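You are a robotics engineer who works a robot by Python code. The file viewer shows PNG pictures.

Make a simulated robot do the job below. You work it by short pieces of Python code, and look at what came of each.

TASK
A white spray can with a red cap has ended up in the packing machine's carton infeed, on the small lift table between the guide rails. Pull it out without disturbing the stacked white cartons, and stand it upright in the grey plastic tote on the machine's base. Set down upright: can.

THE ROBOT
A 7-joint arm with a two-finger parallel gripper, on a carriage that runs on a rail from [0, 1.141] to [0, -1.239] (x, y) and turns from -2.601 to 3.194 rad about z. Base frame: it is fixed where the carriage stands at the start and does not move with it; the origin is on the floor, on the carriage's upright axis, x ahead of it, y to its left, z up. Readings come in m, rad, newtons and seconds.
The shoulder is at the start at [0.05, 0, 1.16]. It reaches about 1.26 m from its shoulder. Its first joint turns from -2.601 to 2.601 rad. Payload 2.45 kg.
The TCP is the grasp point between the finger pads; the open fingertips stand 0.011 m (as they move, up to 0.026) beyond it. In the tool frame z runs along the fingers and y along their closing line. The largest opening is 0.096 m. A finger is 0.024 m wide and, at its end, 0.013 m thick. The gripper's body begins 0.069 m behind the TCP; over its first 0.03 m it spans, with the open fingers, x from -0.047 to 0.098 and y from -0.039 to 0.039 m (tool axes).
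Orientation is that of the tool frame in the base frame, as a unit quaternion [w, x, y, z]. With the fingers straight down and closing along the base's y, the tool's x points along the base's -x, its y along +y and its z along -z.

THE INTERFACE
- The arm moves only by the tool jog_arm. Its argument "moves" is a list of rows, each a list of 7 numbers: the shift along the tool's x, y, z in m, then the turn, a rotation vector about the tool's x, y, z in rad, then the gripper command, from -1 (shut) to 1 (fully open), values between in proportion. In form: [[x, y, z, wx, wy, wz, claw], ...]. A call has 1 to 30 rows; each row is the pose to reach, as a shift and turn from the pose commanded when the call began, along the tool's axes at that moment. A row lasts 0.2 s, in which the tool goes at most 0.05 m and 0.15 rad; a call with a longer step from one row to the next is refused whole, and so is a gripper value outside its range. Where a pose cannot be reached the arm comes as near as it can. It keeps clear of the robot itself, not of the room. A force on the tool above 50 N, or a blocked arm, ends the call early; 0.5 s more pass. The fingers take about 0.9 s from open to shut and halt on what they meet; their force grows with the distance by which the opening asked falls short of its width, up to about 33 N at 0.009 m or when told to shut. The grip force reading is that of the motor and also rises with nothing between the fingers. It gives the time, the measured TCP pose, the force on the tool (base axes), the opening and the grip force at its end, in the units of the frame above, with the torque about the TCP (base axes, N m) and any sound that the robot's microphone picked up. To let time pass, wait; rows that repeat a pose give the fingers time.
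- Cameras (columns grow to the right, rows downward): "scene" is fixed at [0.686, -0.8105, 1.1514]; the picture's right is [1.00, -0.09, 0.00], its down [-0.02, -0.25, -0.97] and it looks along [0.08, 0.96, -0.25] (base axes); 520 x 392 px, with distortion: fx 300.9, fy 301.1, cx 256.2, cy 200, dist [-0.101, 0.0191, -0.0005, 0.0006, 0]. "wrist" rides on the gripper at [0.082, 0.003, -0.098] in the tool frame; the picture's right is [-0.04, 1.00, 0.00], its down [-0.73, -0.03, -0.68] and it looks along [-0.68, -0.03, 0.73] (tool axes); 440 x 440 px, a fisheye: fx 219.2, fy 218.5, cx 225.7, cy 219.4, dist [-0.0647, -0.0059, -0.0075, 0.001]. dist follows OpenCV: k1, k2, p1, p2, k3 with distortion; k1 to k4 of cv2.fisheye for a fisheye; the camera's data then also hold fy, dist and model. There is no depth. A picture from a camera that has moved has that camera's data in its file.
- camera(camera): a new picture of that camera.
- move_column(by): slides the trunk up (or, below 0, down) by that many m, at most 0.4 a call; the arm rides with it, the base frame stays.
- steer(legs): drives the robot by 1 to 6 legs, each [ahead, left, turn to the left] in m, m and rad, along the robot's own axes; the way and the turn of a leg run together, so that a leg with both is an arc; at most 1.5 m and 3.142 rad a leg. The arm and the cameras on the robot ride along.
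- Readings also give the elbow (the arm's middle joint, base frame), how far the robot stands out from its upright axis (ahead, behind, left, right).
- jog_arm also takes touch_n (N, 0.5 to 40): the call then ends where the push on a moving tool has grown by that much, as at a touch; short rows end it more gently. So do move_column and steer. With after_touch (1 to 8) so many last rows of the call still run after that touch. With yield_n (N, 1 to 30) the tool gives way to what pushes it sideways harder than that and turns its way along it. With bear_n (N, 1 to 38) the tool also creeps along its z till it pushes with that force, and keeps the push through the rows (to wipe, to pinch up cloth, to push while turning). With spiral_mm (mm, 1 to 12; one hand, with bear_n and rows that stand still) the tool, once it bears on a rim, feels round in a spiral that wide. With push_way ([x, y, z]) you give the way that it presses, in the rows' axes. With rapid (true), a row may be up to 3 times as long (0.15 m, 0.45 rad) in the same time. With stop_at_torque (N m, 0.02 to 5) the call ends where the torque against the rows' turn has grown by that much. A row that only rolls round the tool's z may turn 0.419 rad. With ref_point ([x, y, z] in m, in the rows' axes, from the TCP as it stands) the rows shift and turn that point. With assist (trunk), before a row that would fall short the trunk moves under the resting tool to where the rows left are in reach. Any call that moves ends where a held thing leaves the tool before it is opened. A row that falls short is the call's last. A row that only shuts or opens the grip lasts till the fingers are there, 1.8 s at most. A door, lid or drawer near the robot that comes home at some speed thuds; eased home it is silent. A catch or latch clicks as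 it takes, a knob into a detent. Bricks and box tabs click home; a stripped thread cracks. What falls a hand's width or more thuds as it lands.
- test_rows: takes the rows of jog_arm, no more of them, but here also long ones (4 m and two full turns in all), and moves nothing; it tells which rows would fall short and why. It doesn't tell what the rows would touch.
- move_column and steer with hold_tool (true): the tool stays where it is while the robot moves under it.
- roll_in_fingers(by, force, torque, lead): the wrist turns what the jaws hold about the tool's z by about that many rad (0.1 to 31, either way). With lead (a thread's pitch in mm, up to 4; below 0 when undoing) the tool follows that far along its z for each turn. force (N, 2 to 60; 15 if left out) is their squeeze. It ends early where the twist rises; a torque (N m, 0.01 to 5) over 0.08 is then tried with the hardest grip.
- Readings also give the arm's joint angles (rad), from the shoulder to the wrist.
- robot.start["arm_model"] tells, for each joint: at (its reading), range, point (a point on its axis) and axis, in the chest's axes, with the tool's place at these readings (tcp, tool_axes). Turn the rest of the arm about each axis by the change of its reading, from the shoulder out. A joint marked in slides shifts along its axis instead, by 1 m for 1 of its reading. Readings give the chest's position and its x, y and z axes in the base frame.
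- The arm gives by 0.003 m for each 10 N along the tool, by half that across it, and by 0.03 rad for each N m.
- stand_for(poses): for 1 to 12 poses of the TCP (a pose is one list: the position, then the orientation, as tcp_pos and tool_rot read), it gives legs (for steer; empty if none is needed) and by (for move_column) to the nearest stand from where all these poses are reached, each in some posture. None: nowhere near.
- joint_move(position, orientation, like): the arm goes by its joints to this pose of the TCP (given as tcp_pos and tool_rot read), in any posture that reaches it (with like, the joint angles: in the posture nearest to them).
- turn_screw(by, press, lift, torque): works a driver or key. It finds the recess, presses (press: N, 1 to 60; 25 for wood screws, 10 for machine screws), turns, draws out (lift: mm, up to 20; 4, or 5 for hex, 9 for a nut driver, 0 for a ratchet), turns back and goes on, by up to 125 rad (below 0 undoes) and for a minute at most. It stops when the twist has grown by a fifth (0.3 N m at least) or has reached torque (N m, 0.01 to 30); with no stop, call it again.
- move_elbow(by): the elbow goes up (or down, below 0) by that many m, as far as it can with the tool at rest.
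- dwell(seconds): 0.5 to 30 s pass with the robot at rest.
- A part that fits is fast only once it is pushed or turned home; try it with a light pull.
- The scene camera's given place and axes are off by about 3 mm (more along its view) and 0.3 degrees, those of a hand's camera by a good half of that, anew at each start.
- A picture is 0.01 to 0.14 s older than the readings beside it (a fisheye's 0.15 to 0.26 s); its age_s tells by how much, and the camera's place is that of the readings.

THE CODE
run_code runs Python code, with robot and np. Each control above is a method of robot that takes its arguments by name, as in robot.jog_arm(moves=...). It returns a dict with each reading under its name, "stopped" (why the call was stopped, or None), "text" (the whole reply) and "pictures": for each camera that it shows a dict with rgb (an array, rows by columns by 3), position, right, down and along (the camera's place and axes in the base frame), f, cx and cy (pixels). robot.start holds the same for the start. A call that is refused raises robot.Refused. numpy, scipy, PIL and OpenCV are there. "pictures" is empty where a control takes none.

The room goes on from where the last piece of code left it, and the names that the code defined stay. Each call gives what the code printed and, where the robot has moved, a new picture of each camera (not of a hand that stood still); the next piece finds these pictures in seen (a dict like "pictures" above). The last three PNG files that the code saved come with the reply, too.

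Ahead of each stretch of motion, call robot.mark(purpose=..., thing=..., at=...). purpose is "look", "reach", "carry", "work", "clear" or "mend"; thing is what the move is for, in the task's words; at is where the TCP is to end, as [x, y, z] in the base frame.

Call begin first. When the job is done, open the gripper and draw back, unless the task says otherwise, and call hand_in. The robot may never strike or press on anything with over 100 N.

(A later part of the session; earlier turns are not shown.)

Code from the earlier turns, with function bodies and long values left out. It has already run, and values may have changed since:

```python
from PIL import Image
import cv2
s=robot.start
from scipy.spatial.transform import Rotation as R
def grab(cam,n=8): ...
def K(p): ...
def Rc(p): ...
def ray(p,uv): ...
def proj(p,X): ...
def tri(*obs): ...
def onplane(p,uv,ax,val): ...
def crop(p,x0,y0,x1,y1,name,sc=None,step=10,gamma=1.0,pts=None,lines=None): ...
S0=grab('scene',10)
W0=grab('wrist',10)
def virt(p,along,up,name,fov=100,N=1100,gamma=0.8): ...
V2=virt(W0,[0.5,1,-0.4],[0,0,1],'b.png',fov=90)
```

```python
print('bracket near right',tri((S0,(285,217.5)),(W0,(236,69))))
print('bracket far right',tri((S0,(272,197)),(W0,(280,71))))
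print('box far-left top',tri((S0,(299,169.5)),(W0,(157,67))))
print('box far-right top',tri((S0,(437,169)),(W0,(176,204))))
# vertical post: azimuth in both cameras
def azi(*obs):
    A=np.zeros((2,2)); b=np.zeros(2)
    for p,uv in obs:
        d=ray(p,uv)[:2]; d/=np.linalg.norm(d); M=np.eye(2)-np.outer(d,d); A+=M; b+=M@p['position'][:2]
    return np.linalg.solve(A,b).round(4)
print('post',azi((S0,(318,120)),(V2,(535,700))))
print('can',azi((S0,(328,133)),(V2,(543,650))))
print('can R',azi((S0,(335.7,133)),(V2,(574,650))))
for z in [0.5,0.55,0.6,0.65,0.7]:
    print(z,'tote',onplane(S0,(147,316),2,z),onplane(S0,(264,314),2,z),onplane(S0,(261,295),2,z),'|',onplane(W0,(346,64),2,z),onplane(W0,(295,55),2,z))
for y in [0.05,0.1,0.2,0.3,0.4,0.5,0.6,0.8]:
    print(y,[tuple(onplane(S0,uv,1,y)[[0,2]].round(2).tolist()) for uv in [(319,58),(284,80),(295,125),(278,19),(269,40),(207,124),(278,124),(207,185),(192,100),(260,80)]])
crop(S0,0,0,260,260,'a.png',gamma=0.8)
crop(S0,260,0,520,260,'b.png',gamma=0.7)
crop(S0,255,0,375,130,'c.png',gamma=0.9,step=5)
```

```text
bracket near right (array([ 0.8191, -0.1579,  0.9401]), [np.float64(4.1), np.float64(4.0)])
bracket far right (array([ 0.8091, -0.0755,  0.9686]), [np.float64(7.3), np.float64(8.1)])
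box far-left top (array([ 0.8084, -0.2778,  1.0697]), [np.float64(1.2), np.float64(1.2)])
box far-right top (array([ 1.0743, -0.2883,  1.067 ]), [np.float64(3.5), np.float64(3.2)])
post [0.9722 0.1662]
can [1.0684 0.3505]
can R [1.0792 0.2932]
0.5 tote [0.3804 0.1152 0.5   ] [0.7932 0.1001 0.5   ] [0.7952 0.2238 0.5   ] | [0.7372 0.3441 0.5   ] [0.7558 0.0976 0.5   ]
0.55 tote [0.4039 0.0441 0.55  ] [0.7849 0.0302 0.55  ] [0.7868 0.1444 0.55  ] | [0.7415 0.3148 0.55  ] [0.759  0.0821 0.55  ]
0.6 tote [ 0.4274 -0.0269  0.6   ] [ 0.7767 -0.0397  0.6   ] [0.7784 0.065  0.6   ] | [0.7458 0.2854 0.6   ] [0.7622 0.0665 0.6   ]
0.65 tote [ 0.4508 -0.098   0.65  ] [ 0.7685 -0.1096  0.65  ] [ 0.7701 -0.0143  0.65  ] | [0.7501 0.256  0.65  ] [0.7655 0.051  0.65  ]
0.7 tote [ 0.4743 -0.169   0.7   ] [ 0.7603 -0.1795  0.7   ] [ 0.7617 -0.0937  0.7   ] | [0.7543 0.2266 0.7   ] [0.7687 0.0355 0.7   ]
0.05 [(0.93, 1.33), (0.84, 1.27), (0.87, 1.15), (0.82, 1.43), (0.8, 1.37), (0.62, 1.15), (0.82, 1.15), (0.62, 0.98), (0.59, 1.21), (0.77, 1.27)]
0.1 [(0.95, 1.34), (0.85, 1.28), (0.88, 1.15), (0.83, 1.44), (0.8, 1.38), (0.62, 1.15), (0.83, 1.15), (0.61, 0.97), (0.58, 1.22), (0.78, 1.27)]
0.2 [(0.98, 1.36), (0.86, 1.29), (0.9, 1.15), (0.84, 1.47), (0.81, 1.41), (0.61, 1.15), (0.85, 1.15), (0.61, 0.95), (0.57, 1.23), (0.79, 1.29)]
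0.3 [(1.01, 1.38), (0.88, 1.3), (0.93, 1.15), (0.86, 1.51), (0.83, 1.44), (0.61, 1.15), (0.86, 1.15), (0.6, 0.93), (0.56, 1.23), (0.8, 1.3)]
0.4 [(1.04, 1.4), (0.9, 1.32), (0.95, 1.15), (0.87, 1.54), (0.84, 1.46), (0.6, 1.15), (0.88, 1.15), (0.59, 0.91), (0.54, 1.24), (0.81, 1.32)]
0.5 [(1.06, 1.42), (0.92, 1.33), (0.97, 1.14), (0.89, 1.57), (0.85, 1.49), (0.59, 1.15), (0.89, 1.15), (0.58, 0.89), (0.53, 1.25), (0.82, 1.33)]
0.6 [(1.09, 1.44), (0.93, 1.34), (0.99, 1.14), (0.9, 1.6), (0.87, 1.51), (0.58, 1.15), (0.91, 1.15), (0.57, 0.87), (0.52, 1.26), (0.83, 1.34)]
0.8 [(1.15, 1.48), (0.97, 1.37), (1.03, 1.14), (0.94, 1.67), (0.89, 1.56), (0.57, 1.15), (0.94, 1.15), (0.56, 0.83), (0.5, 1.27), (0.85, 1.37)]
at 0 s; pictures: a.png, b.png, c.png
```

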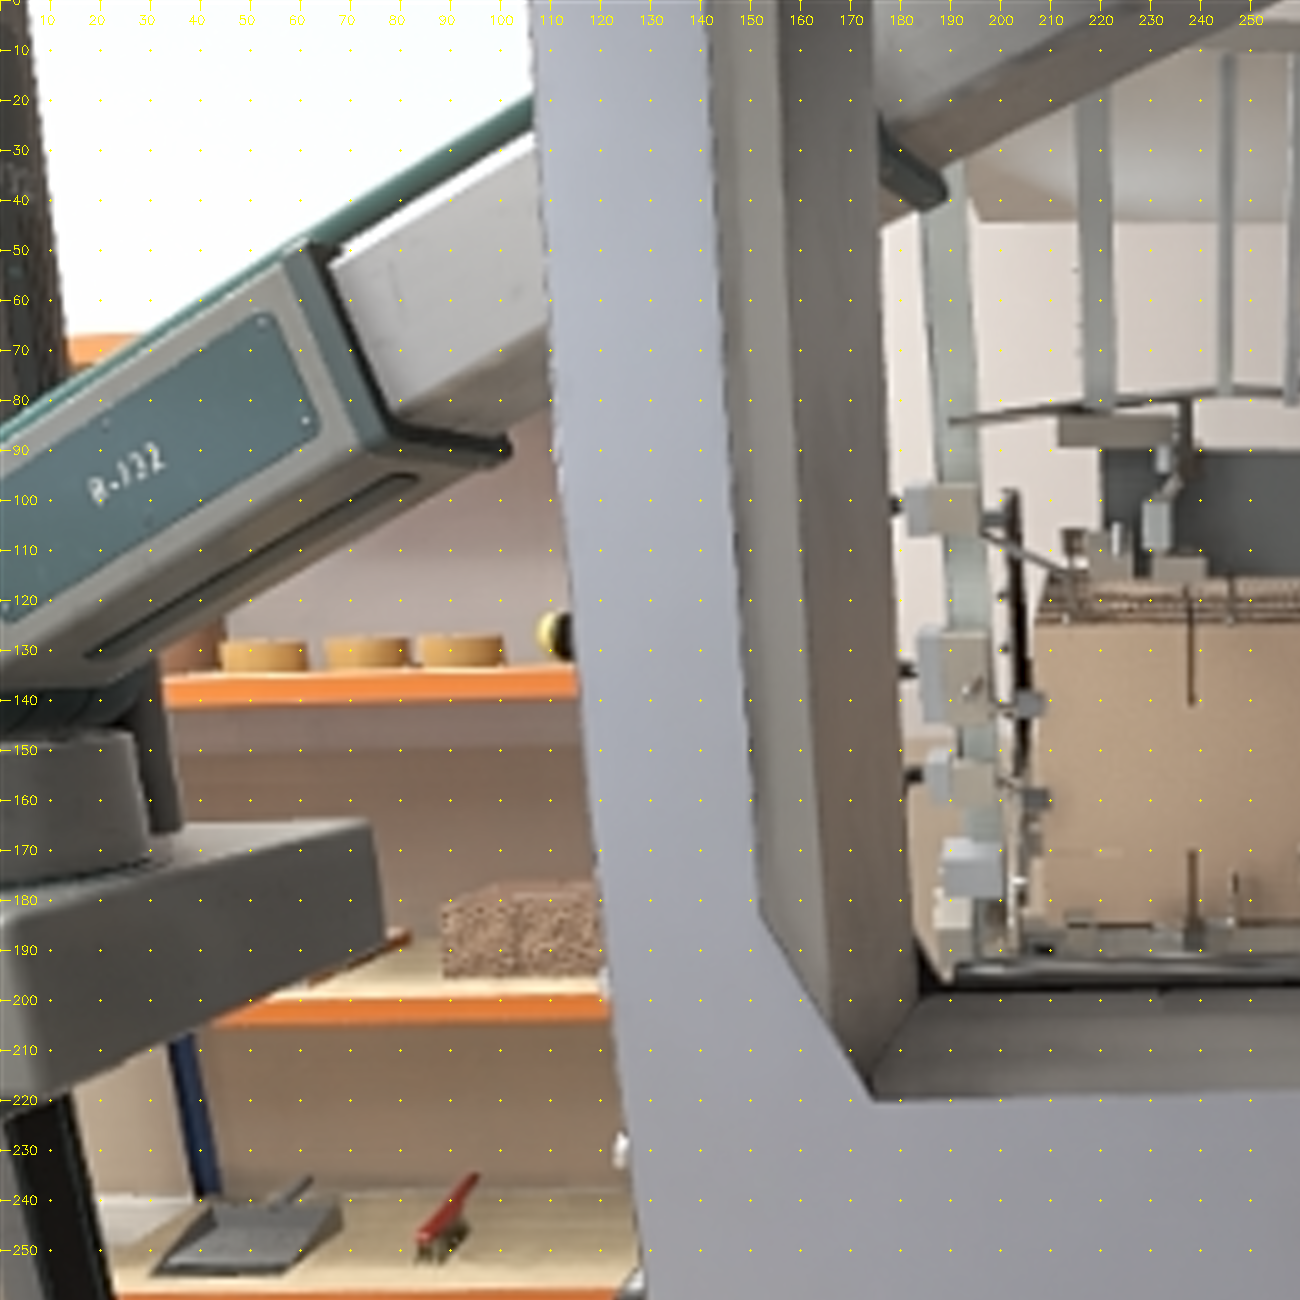

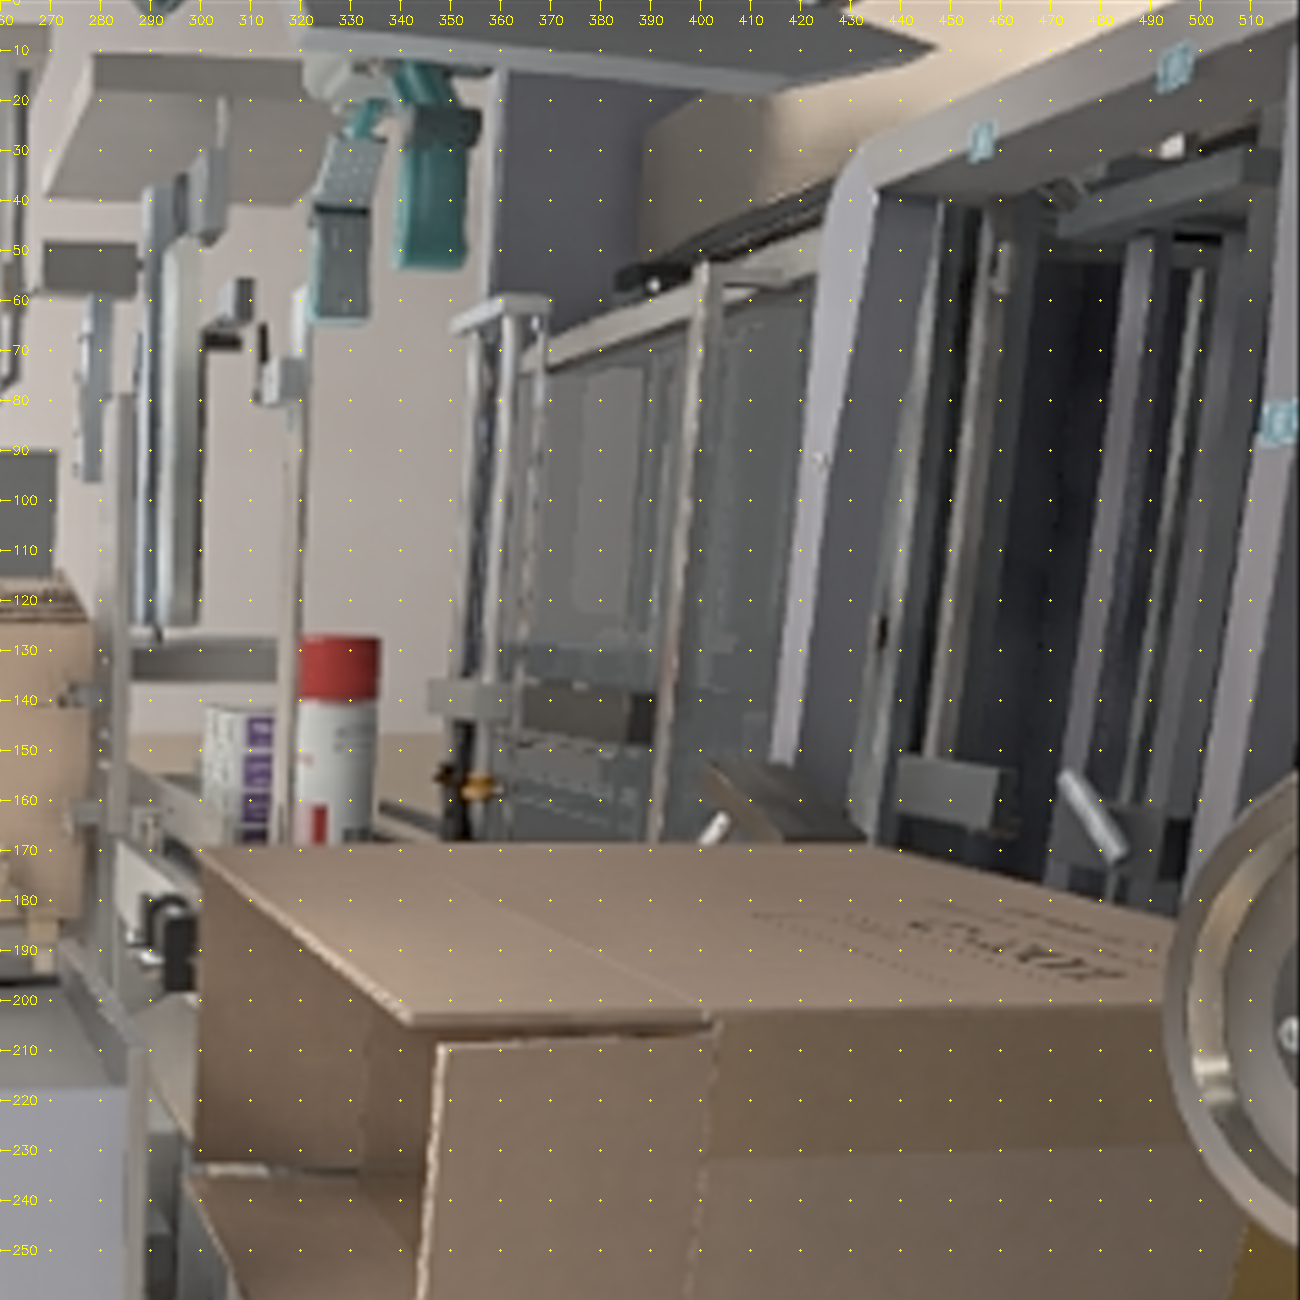

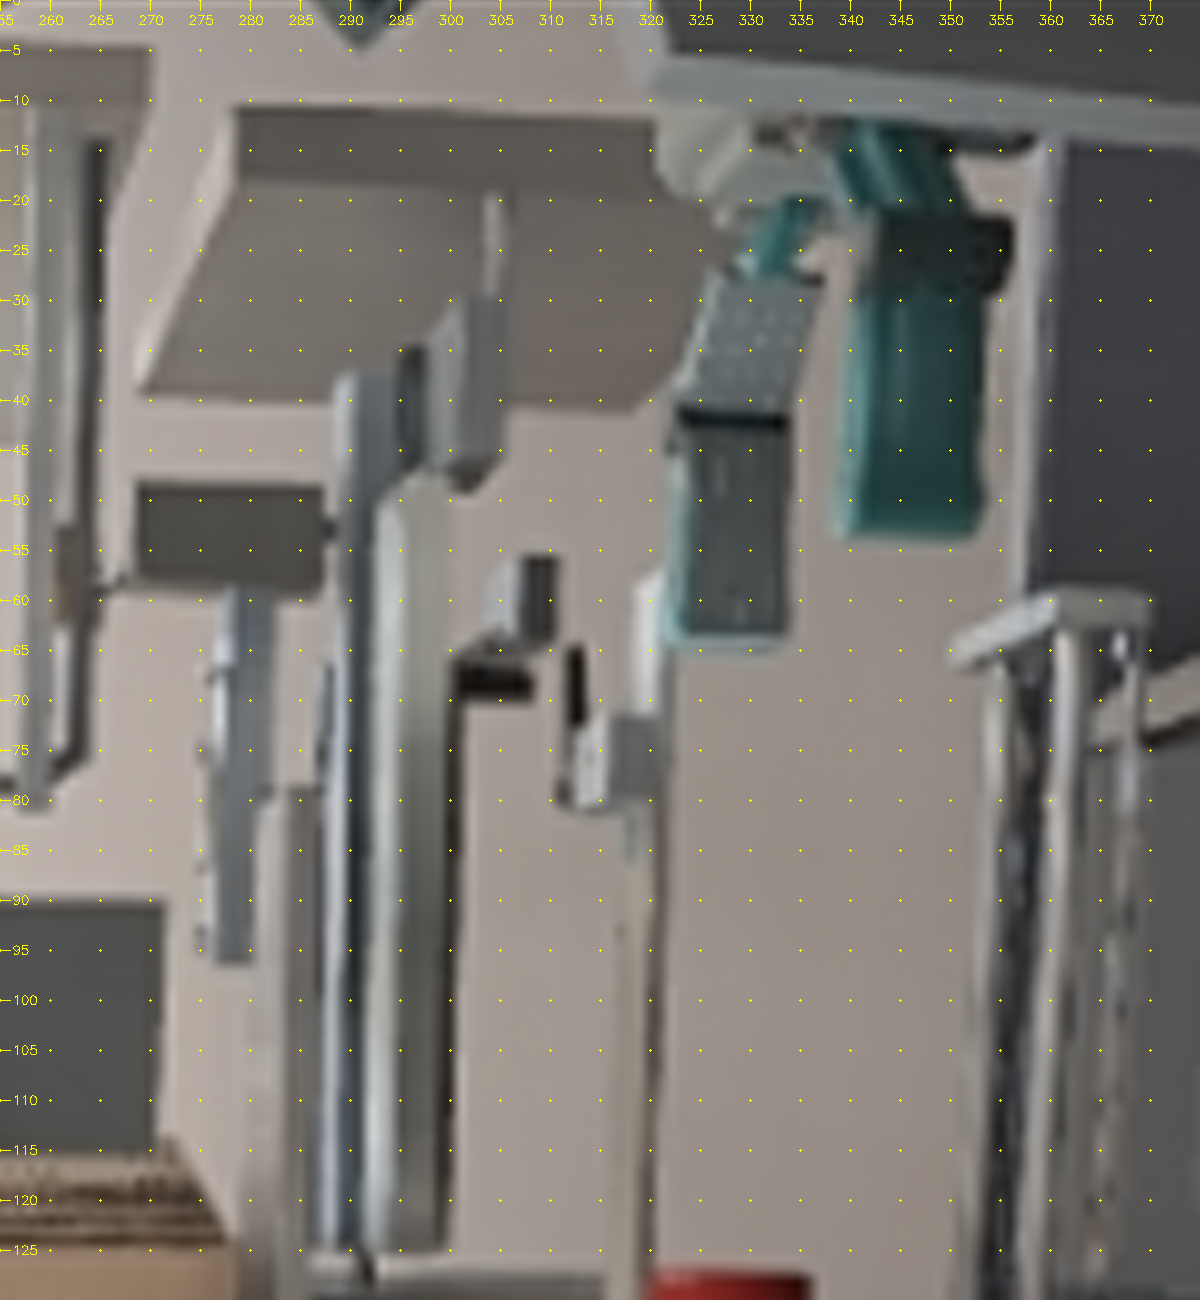

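```python
from scipy.spatial.transform import Slerp
from scipy.interpolate import PchipInterpolator
def q2R(q): return R.from_quat([q[1],q[2],q[3],q[0]])
Rdown=R.from_matrix(np.diag([-1.,1,-1]))
def ori(tilt,yaw): return R.from_euler('z',yaw,degrees=True)*R.from_euler('y',-tilt,degrees=True)*Rdown
last=robot.start
def rows_from(poses,claws,r=None):
    r=r or last; p0=np.array(r['tcp_pos']); R0=q2R(r['tool_rot'])
    if np.isscalar(claws): claws=[claws]*len(poses)
    return [[*map(float,R0.inv().apply(np.array(p)-p0)),*map(float,(R0.inv()*Rr).as_rotvec()),float(c)] for (p,Rr),c in zip(poses,claws)]
def ease(n):
    t=np.arange(1,n+1)/n
    return 0.35*t+0.65*(3*t**2-2*t**3)
def line(p1,R1,n,r=None):
    r=r or last; p0=np.array(r['tcp_pos']); R0=q2R(r['tool_rot'])
    sl=Slerp([0,1],R.concatenate([R0,R1]))
    return [(p0+(np.array(p1)-p0)*s,sl(min(s,1))) for s in ease(n)]
print('bracket',tri((S0,(288,210)),(W0,(86,69))),tri((S0,(272,197)),(W0,(150,43))))
print('magazine corner',tri((S0,(268,186)),(W0,(419,118))))
tgt=[0.77,0.0,1.29]
rows=rows_from(line(tgt,ori(47,40),12),1)
t=robot.test_rows(moves=rows); print(t['text'])
```

```text
bracket (array([ 0.7599, -0.429 ,  1.0387]), [np.float64(1.6), np.float64(0.9)]) (array([ 0.7551, -0.3006,  1.0256]), [np.float64(1.9), np.float64(1.5)])
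magazine corner (array([0.8434, 0.47  , 0.8852]), [np.float64(1.4), np.float64(1.3)])
every row is in reach
at 0 s; pictures: scene, wrist
```

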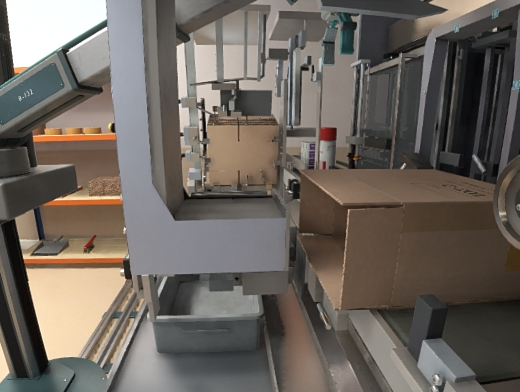

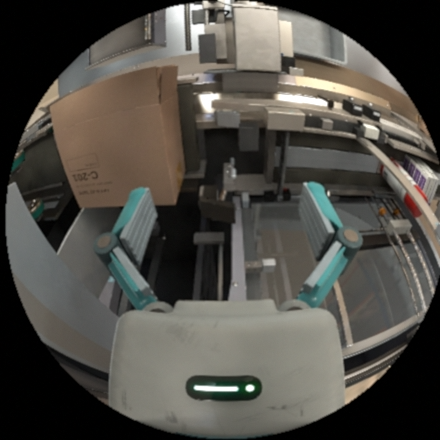

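```python
robot.mark(purpose="reach",thing="spray can",at=tgt)
last=robot.jog_arm(moves=rows); print(last['text'])
W1=grab('wrist',10); S1=grab('scene',6)
V4=virt(W1,[np.cos(np.radians(50)),np.sin(np.radians(50)),0],[0,0,1],'a.png',fov=110,N=1300)
crop(W1,0,0,440,440,'b.png',sc=3,step=20,gamma=0.8)
```

```text
clock: 3.0
tcp_pos: [0.7713, -0.0008, 1.2913]
tool_rot: [0.373, -0.314, 0.862, 0.136]
force: [0.9, 0.0, 0.1]
moment: [-0.01, -0.01, -0.04]
finger_gap: 0.0961
finger_force: 0.0
joint angles: [0.168, 2.002, 0.105, 0.105, 0.595, -1.426, -0.773]
elbow: [0.5631, -0.0853, 1.3968]
joints allow a turn about the tool's z of: [3.665, -2.094]
trunk travel left (down, up): [-0.665, 0.045]
robot x, y, heading: [0.0024, -0.0024, -0.0]
stands out: [0.822, 0.219, 1.351, 1.449]
chest position: [0.0002, 0.0006, 1.1598]
chest axes: [[1.0, 0.0, -0.0001], [0.0, 1.0, 0.0], [0.0001, 0.0, 1.0]]
at 3 s; pictures: scene, wrist, a.png, b.png
```

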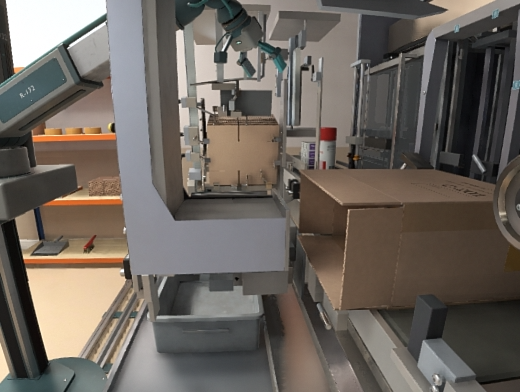

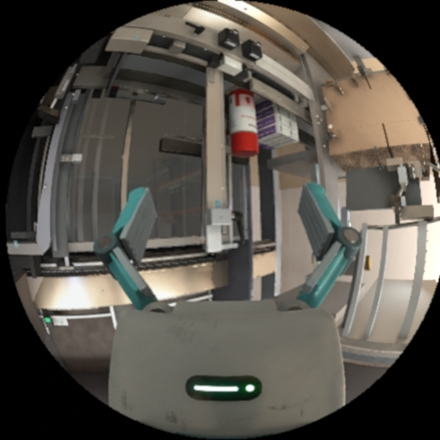

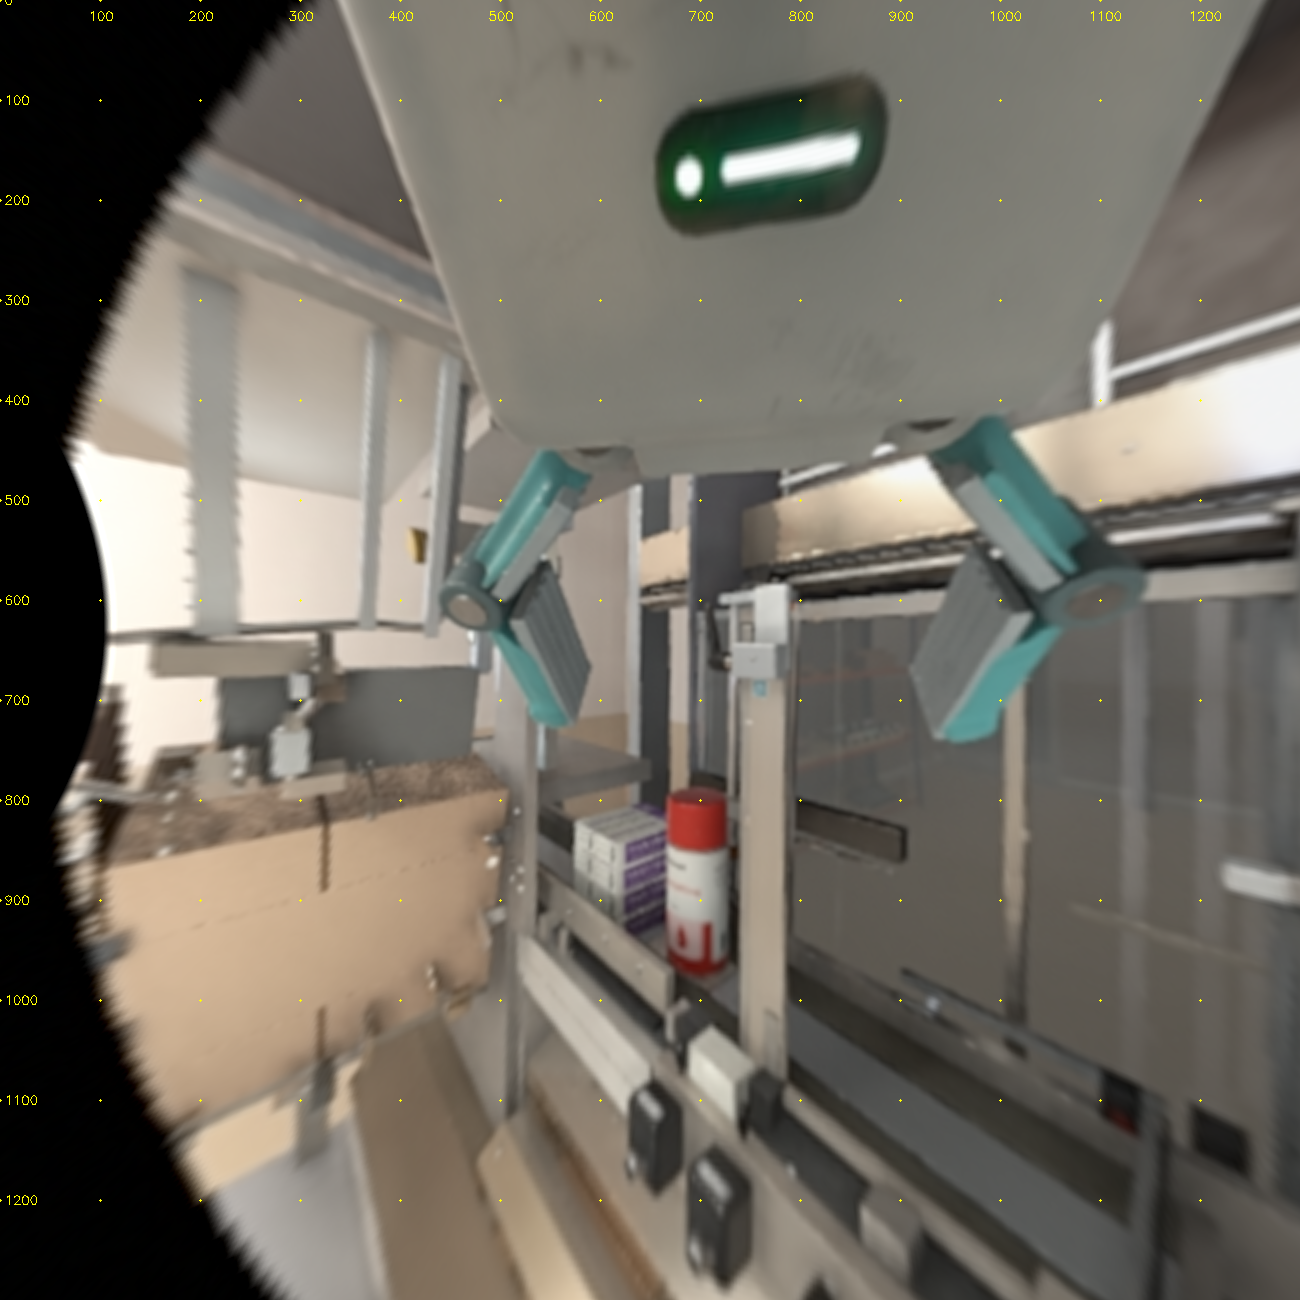

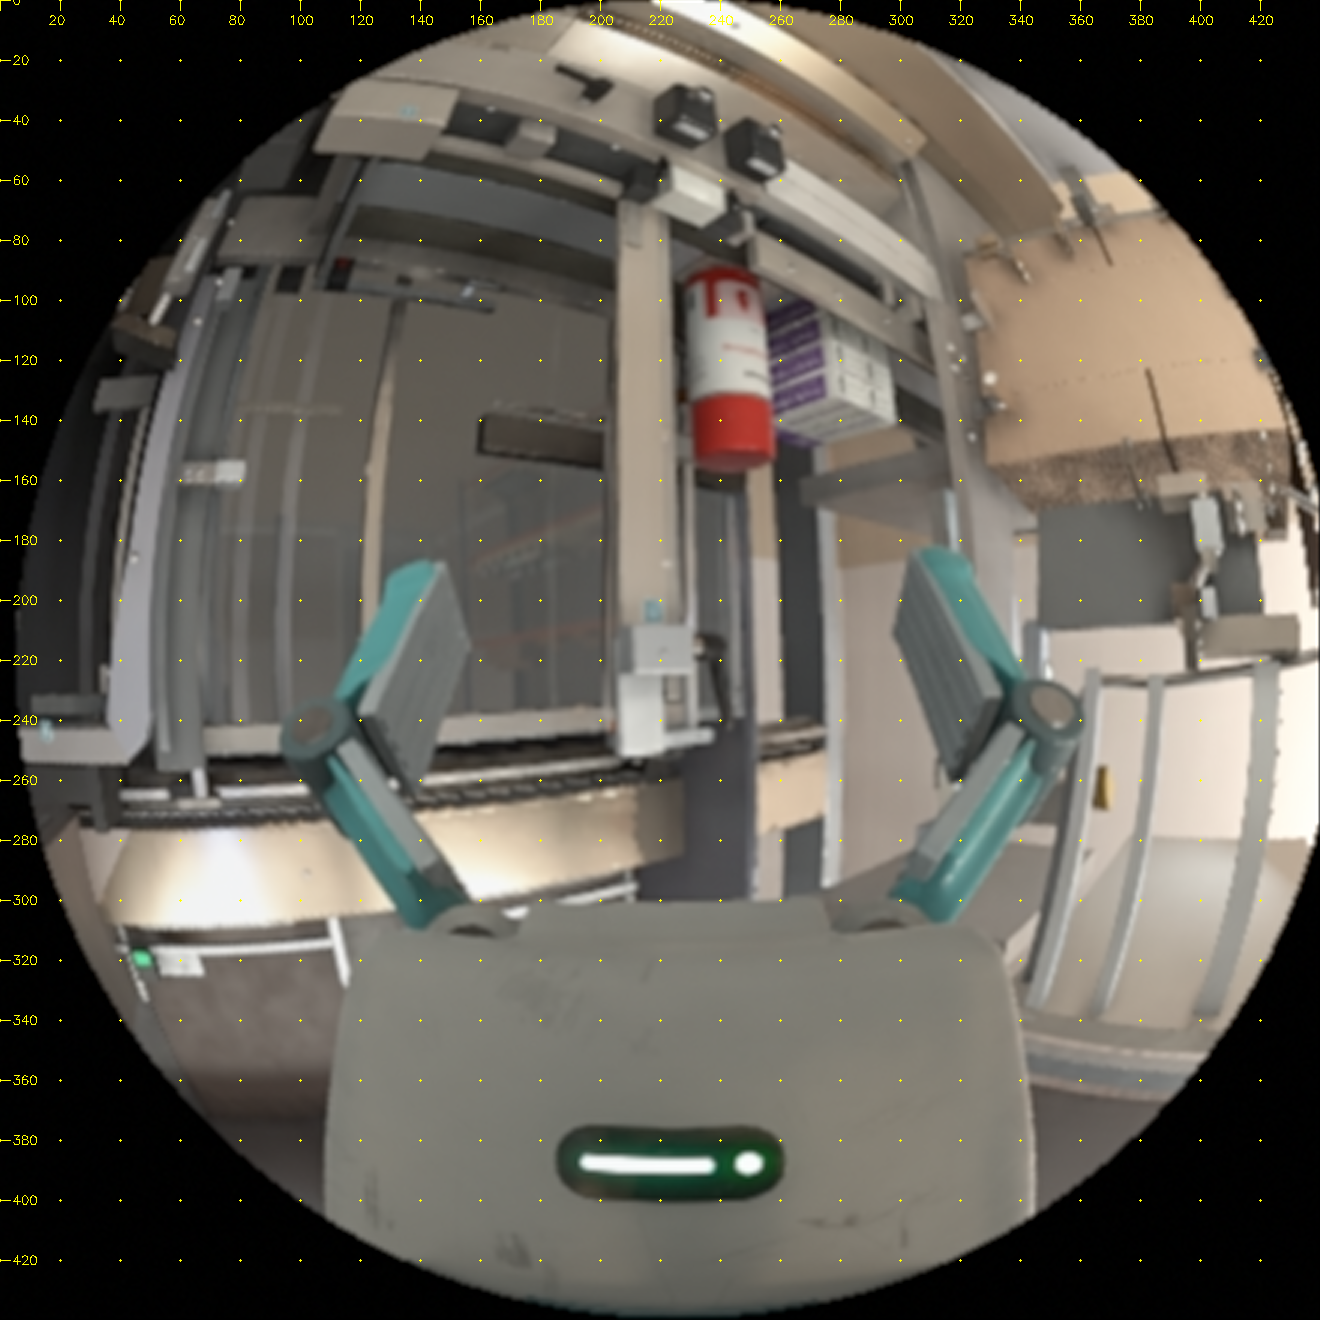

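```python
print(W1['position'])
print('can axis',azi((S0,(328,133)),(V4,(697,820))), azi((S0,(328,133)),(V4,(697,820)),(V2,(543,650))))
print('can top',tri((S0,(328,127.5)),(V4,(697,794))))
print('post top',tri((S1,(320.5,58)),(V4,(772,587))))
print('post block',tri((S0,(316,76)),(V4,(775,660))), tri((S0,(313,76)),(V4,(735,660))))
print('post lever',tri((S0,(312.5,65)),(V4,(712,604))))
print('post edges',azi((S0,(316,120)),(V4,(741,800))),azi((S0,(319,120)),(V4,(786,800))))
print('mag post',azi((S0,(282,150)),(V4,(522,900))),azi((S0,(285,150)),(V4,(537,900))))
print('cardboard top right',tri((S0,(278,124)),(V4,(507,791))))
print('cardboard slit',tri((S0,(238,141)),(V4,(324,890))))
print('rod bottom',tri((S0,(258.5,81)),(V4,(431,636))),tri((S0,(245,79)),(V4,(368,628))),tri((S0,(220,81)),(V4,(217,634))))
print('rod top',tri((S0,(260,11)),(V4,(449,358))),tri((S0,(245.5,11)),(V4,(376,333))))
print('clamp',tri((S0,(231,105)),(V4,(290,750))),tri((S0,(211.5,86)),(V4,(152,660))), tri((S0,(206,141)),(V4,(110,945))))
print('plate2 far-left',tri((S0,(269,39.5)),(V4,(425,495))))
print('cartons top corner',tri((S0,(309,142.5)),(V4,(622,842))),tri((S0,(301,141.5)),(V4,(576,822))))
print('cyl bottom',tri((S0,(288,125)),(V4,(541,768))))
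print('black1',tri((W0,(357,107)),(W1,(230,44))),'black2',tri((W0,(376,113.5)),(W1,(253,56))))
print('white block',tri((W0,(371,131)),(W1,(231,66))))
print('can bottom',tri((V2,(545,780)),(V4,(697,960))))
print('rail end',tri((V2,(485,778)),(V4,(668,970))))
V5=virt(W1,[np.cos(np.radians(55)),np.sin(np.radians(55)),-0.35],[0,0,1],'a.png',fov=60,N=1300)
V6=virt(W1,[np.cos(np.radians(70)),np.sin(np.radians(70)),0.25],[0,0,1],'b.png',fov=60,N=1300)
crop(S1,160,0,345,130,'c.png',gamma=0.9,step=10)
```

```text
[ 0.6714 -0.078   1.2987]
can axis [1.0473 0.2863] [1.0421 0.2834]
can top (array([1.0441, 0.2823, 1.1367]), [np.float64(0.4), np.float64(1.2)])
post top (array([0.9608, 0.1246, 1.3455]), [np.float64(0.1), np.float64(0.6)])
post block (array([0.945 , 0.1111, 1.2912]), [np.float64(0.2), np.float64(0.7)]) (array([0.9445, 0.1456, 1.2933]), [np.float64(0.8), np.float64(3.1)])
post lever (array([0.9506, 0.1758, 1.3351]), [np.float64(0.5), np.float64(1.7)])
post edges [0.9623 0.155 ] [0.9593 0.1116]
mag post [0.9022 0.4333] [0.9108 0.4116]
cardboard top right (array([0.8759, 0.4057, 1.1462]), [np.float64(1.1), np.float64(4.2)])
cardboard slit (array([0.7153, 0.4302, 1.0806]), [np.float64(1.2), np.float64(6.9)])
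rod bottom (array([0.8023, 0.4308, 1.3143]), [np.float64(0.4), np.float64(1.5)]) (array([0.7481, 0.4366, 1.3216]), [np.float64(0.7), np.float64(3.3)]) (array([0.6492, 0.3599, 1.3075]), [np.float64(1.6), np.float64(10.7)])
rod top (array([0.7937, 0.3277, 1.5432]), [np.float64(1.7), np.float64(8.5)]) (array([0.7413, 0.3254, 1.54  ]), [np.float64(2.0), np.float64(11.5)])
clamp (array([0.6892, 0.3804, 1.2198]), [np.float64(1.2), np.float64(7.3)]) (array([0.619 , 0.349 , 1.2892]), [np.float64(1.5), np.float64(11.1)]) (array([0.5874, 0.4265, 1.0837]), [np.float64(1.0), np.float64(8.0)])
plate2 far-left (array([0.8885, 0.802 , 1.5713]), [np.float64(1.0), np.float64(3.0)])
cartons top corner (array([0.9911, 0.3504, 1.0766]), [np.float64(0.9), np.float64(3.3)]) (array([0.9808, 0.4382, 1.0761]), [np.float64(0.6), np.float64(2.0)])
cyl bottom (array([0.9304, 0.4465, 1.1479]), [np.float64(1.0), np.float64(3.5)])
black1 (array([0.8774, 0.1042, 0.9781]), [np.float64(2.0), np.float64(2.1)]) black2 (array([0.8789, 0.164 , 0.9779]), [np.float64(1.3), np.float64(1.5)])
white block (array([0.9248, 0.1463, 0.9897]), [np.float64(1.1), np.float64(1.1)])
can bottom (array([1.0192, 0.2524, 0.9649]), [np.float64(8.7), np.float64(9.9)])
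rail end (array([0.9448, 0.2222, 1.0124]), [np.float64(1.0), np.float64(1.2)])
at 3 s; pictures: a.png, b.png, c.png
```

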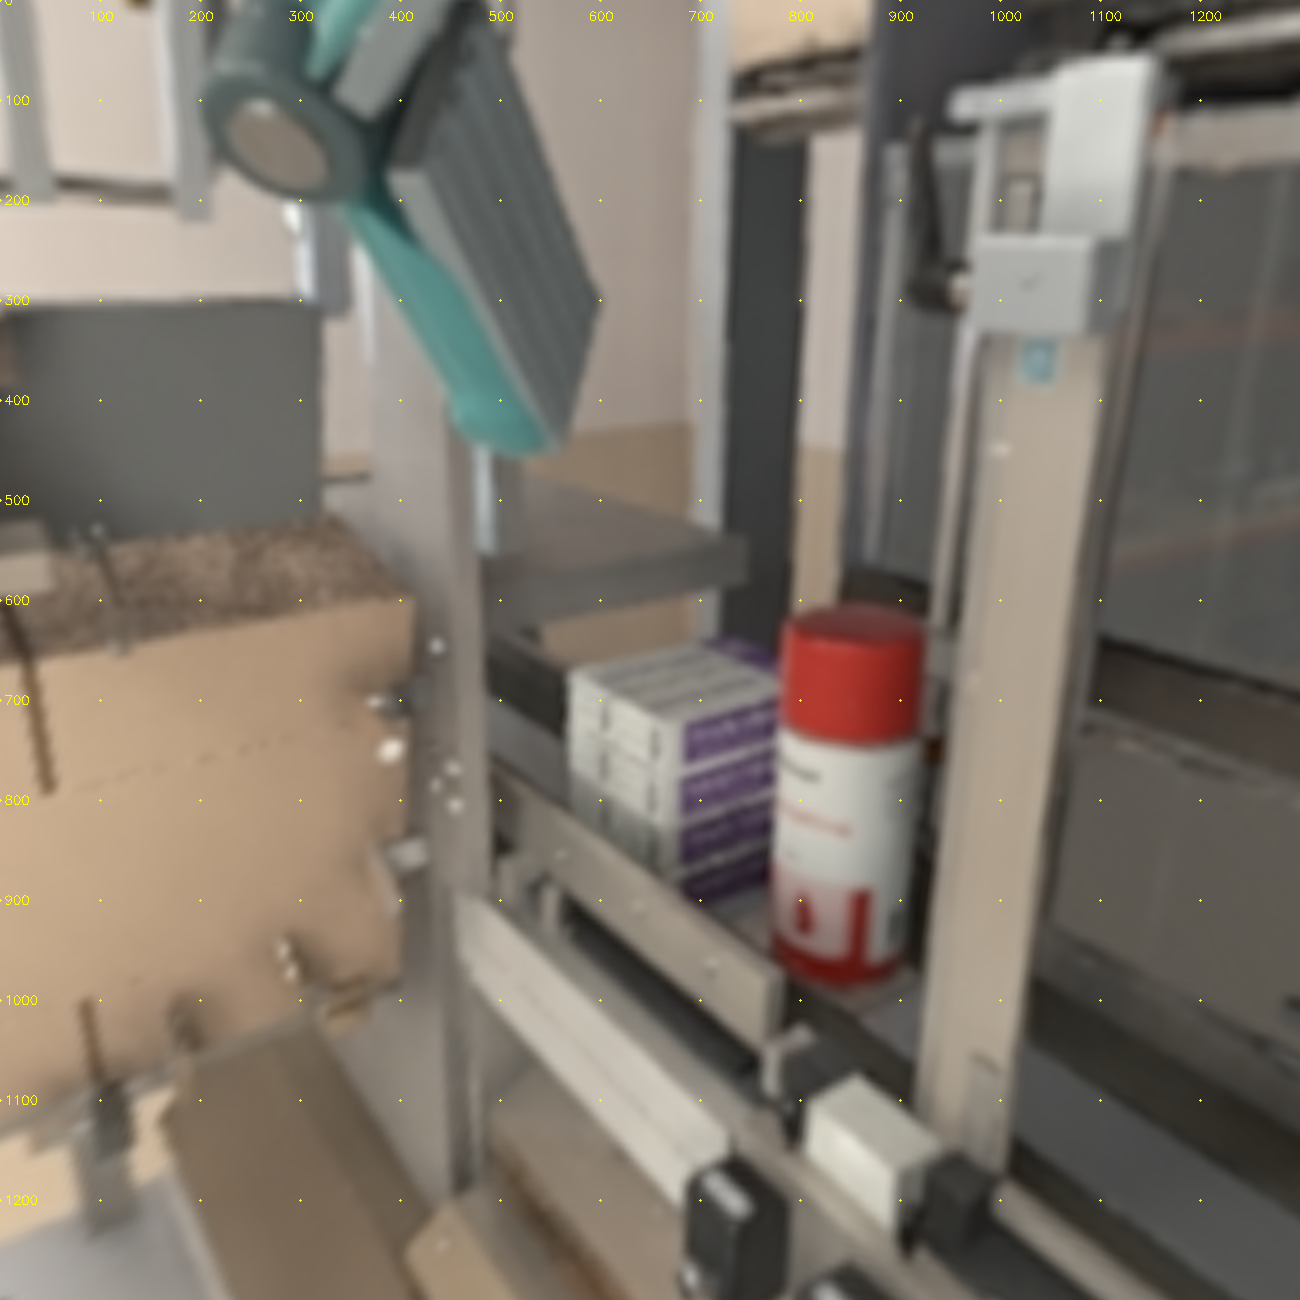

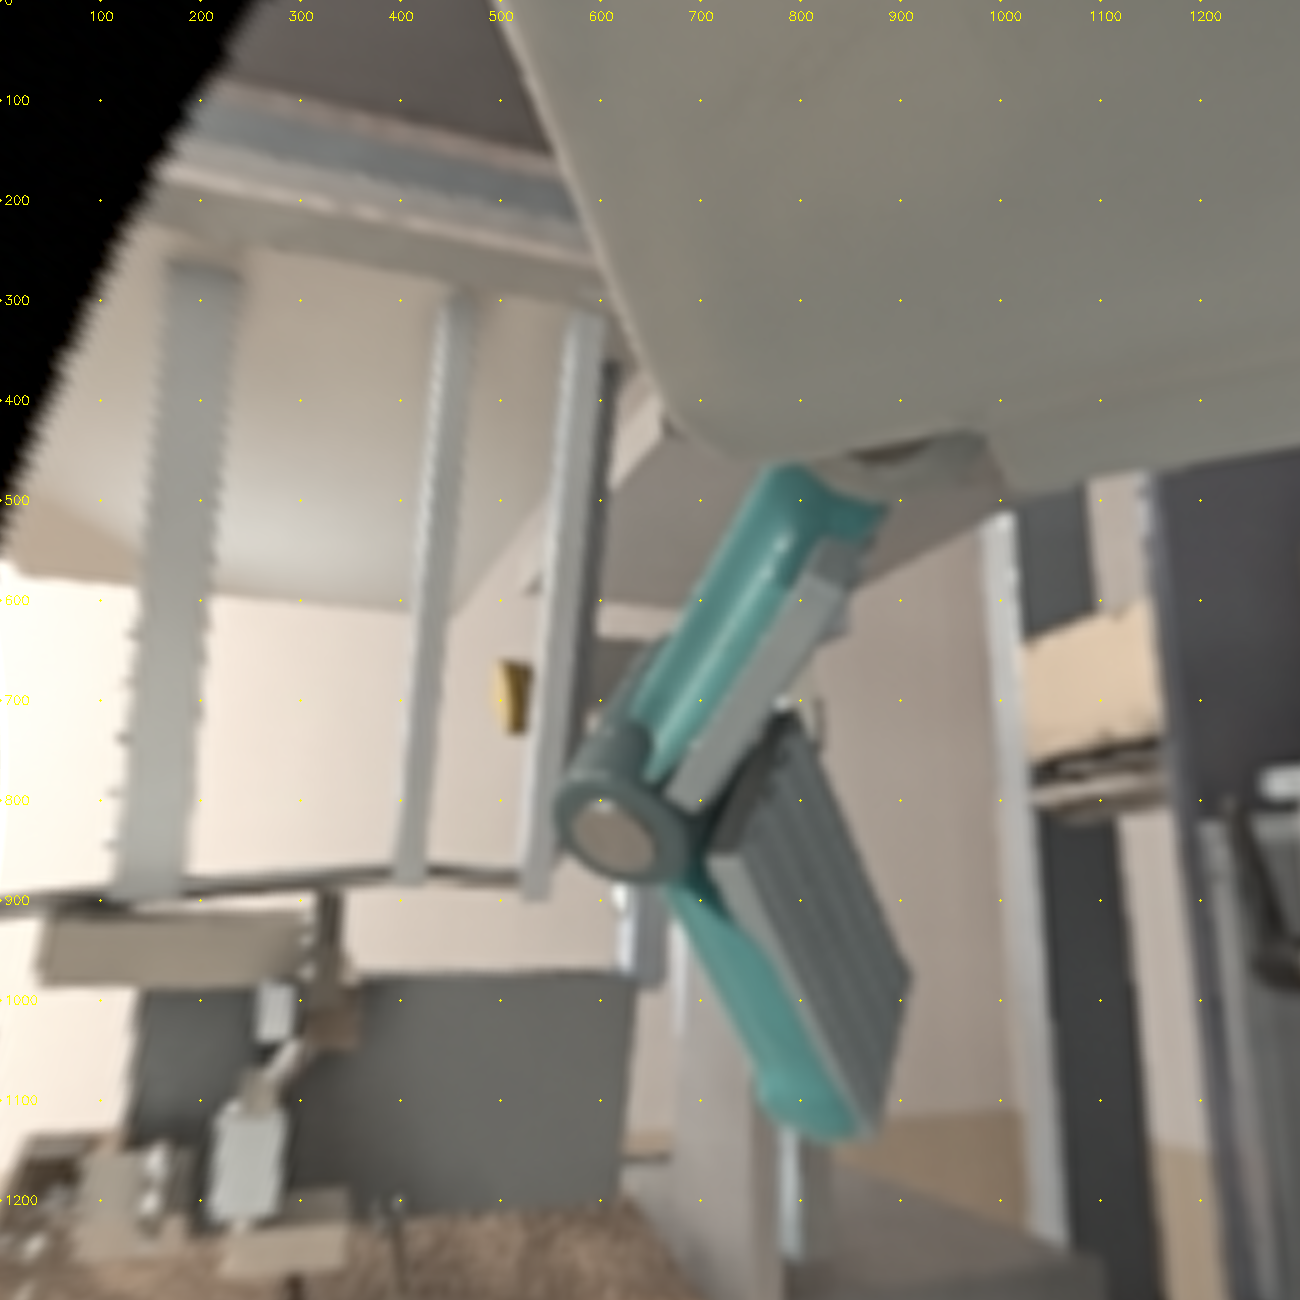

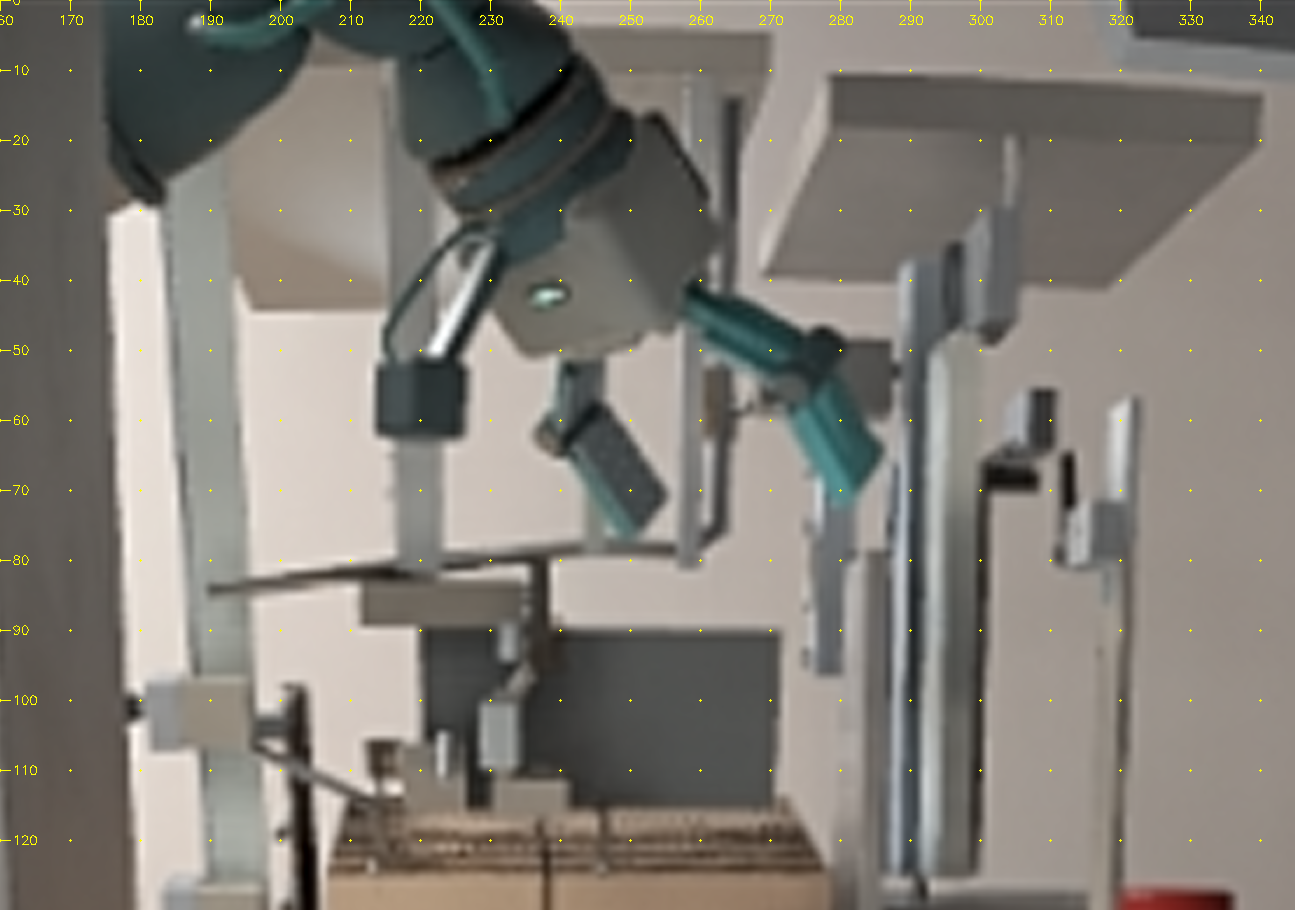

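```python
robot.mark(purpose="reach",thing="spray can",at=[0.771,0.22,1.29])
last=robot.steer(legs=[[0,0.22,0]]); print(last['text'])
W2=grab('wrist',10); S2=grab('scene',6)
V7=virt(W2,[np.cos(np.radians(35)),np.sin(np.radians(35)),-0.2],[0,0,1],'a.png',fov=110,N=1300)
V8=virt(W2,[np.cos(np.radians(22)),np.sin(np.radians(22)),-0.6],[0,0,1],'b.png',fov=60,N=1300)
```

```text
clock: 4.9
tcp_pos: [0.7702, 0.2214, 1.2902]
tool_rot: [0.373, -0.314, 0.862, 0.136]
force: [-0.2, 0.1, 0.9]
moment: [-0.05, 0.0, -0.03]
finger_gap: 0.0961
finger_force: 0.0
joint angles: [0.168, 2.002, 0.105, 0.105, 0.597, -1.428, -0.775]
elbow: [0.5597, 0.1327, 1.3967]
trunk travel left (down, up): [-0.665, 0.045]
robot x, y, heading: [0.002, 0.2219, 0.001]
stands out: [0.822, 0.219, 1.13, 1.67]
chest position: [0.0004, 0.2214, 1.1599]
chest axes: [[1.0, 0.0001, 0.0], [-0.0001, 1.0, -0.0004], [0.0, 0.0004, 1.0]]
at 5 s; pictures: scene, wrist, a.png, b.png
```

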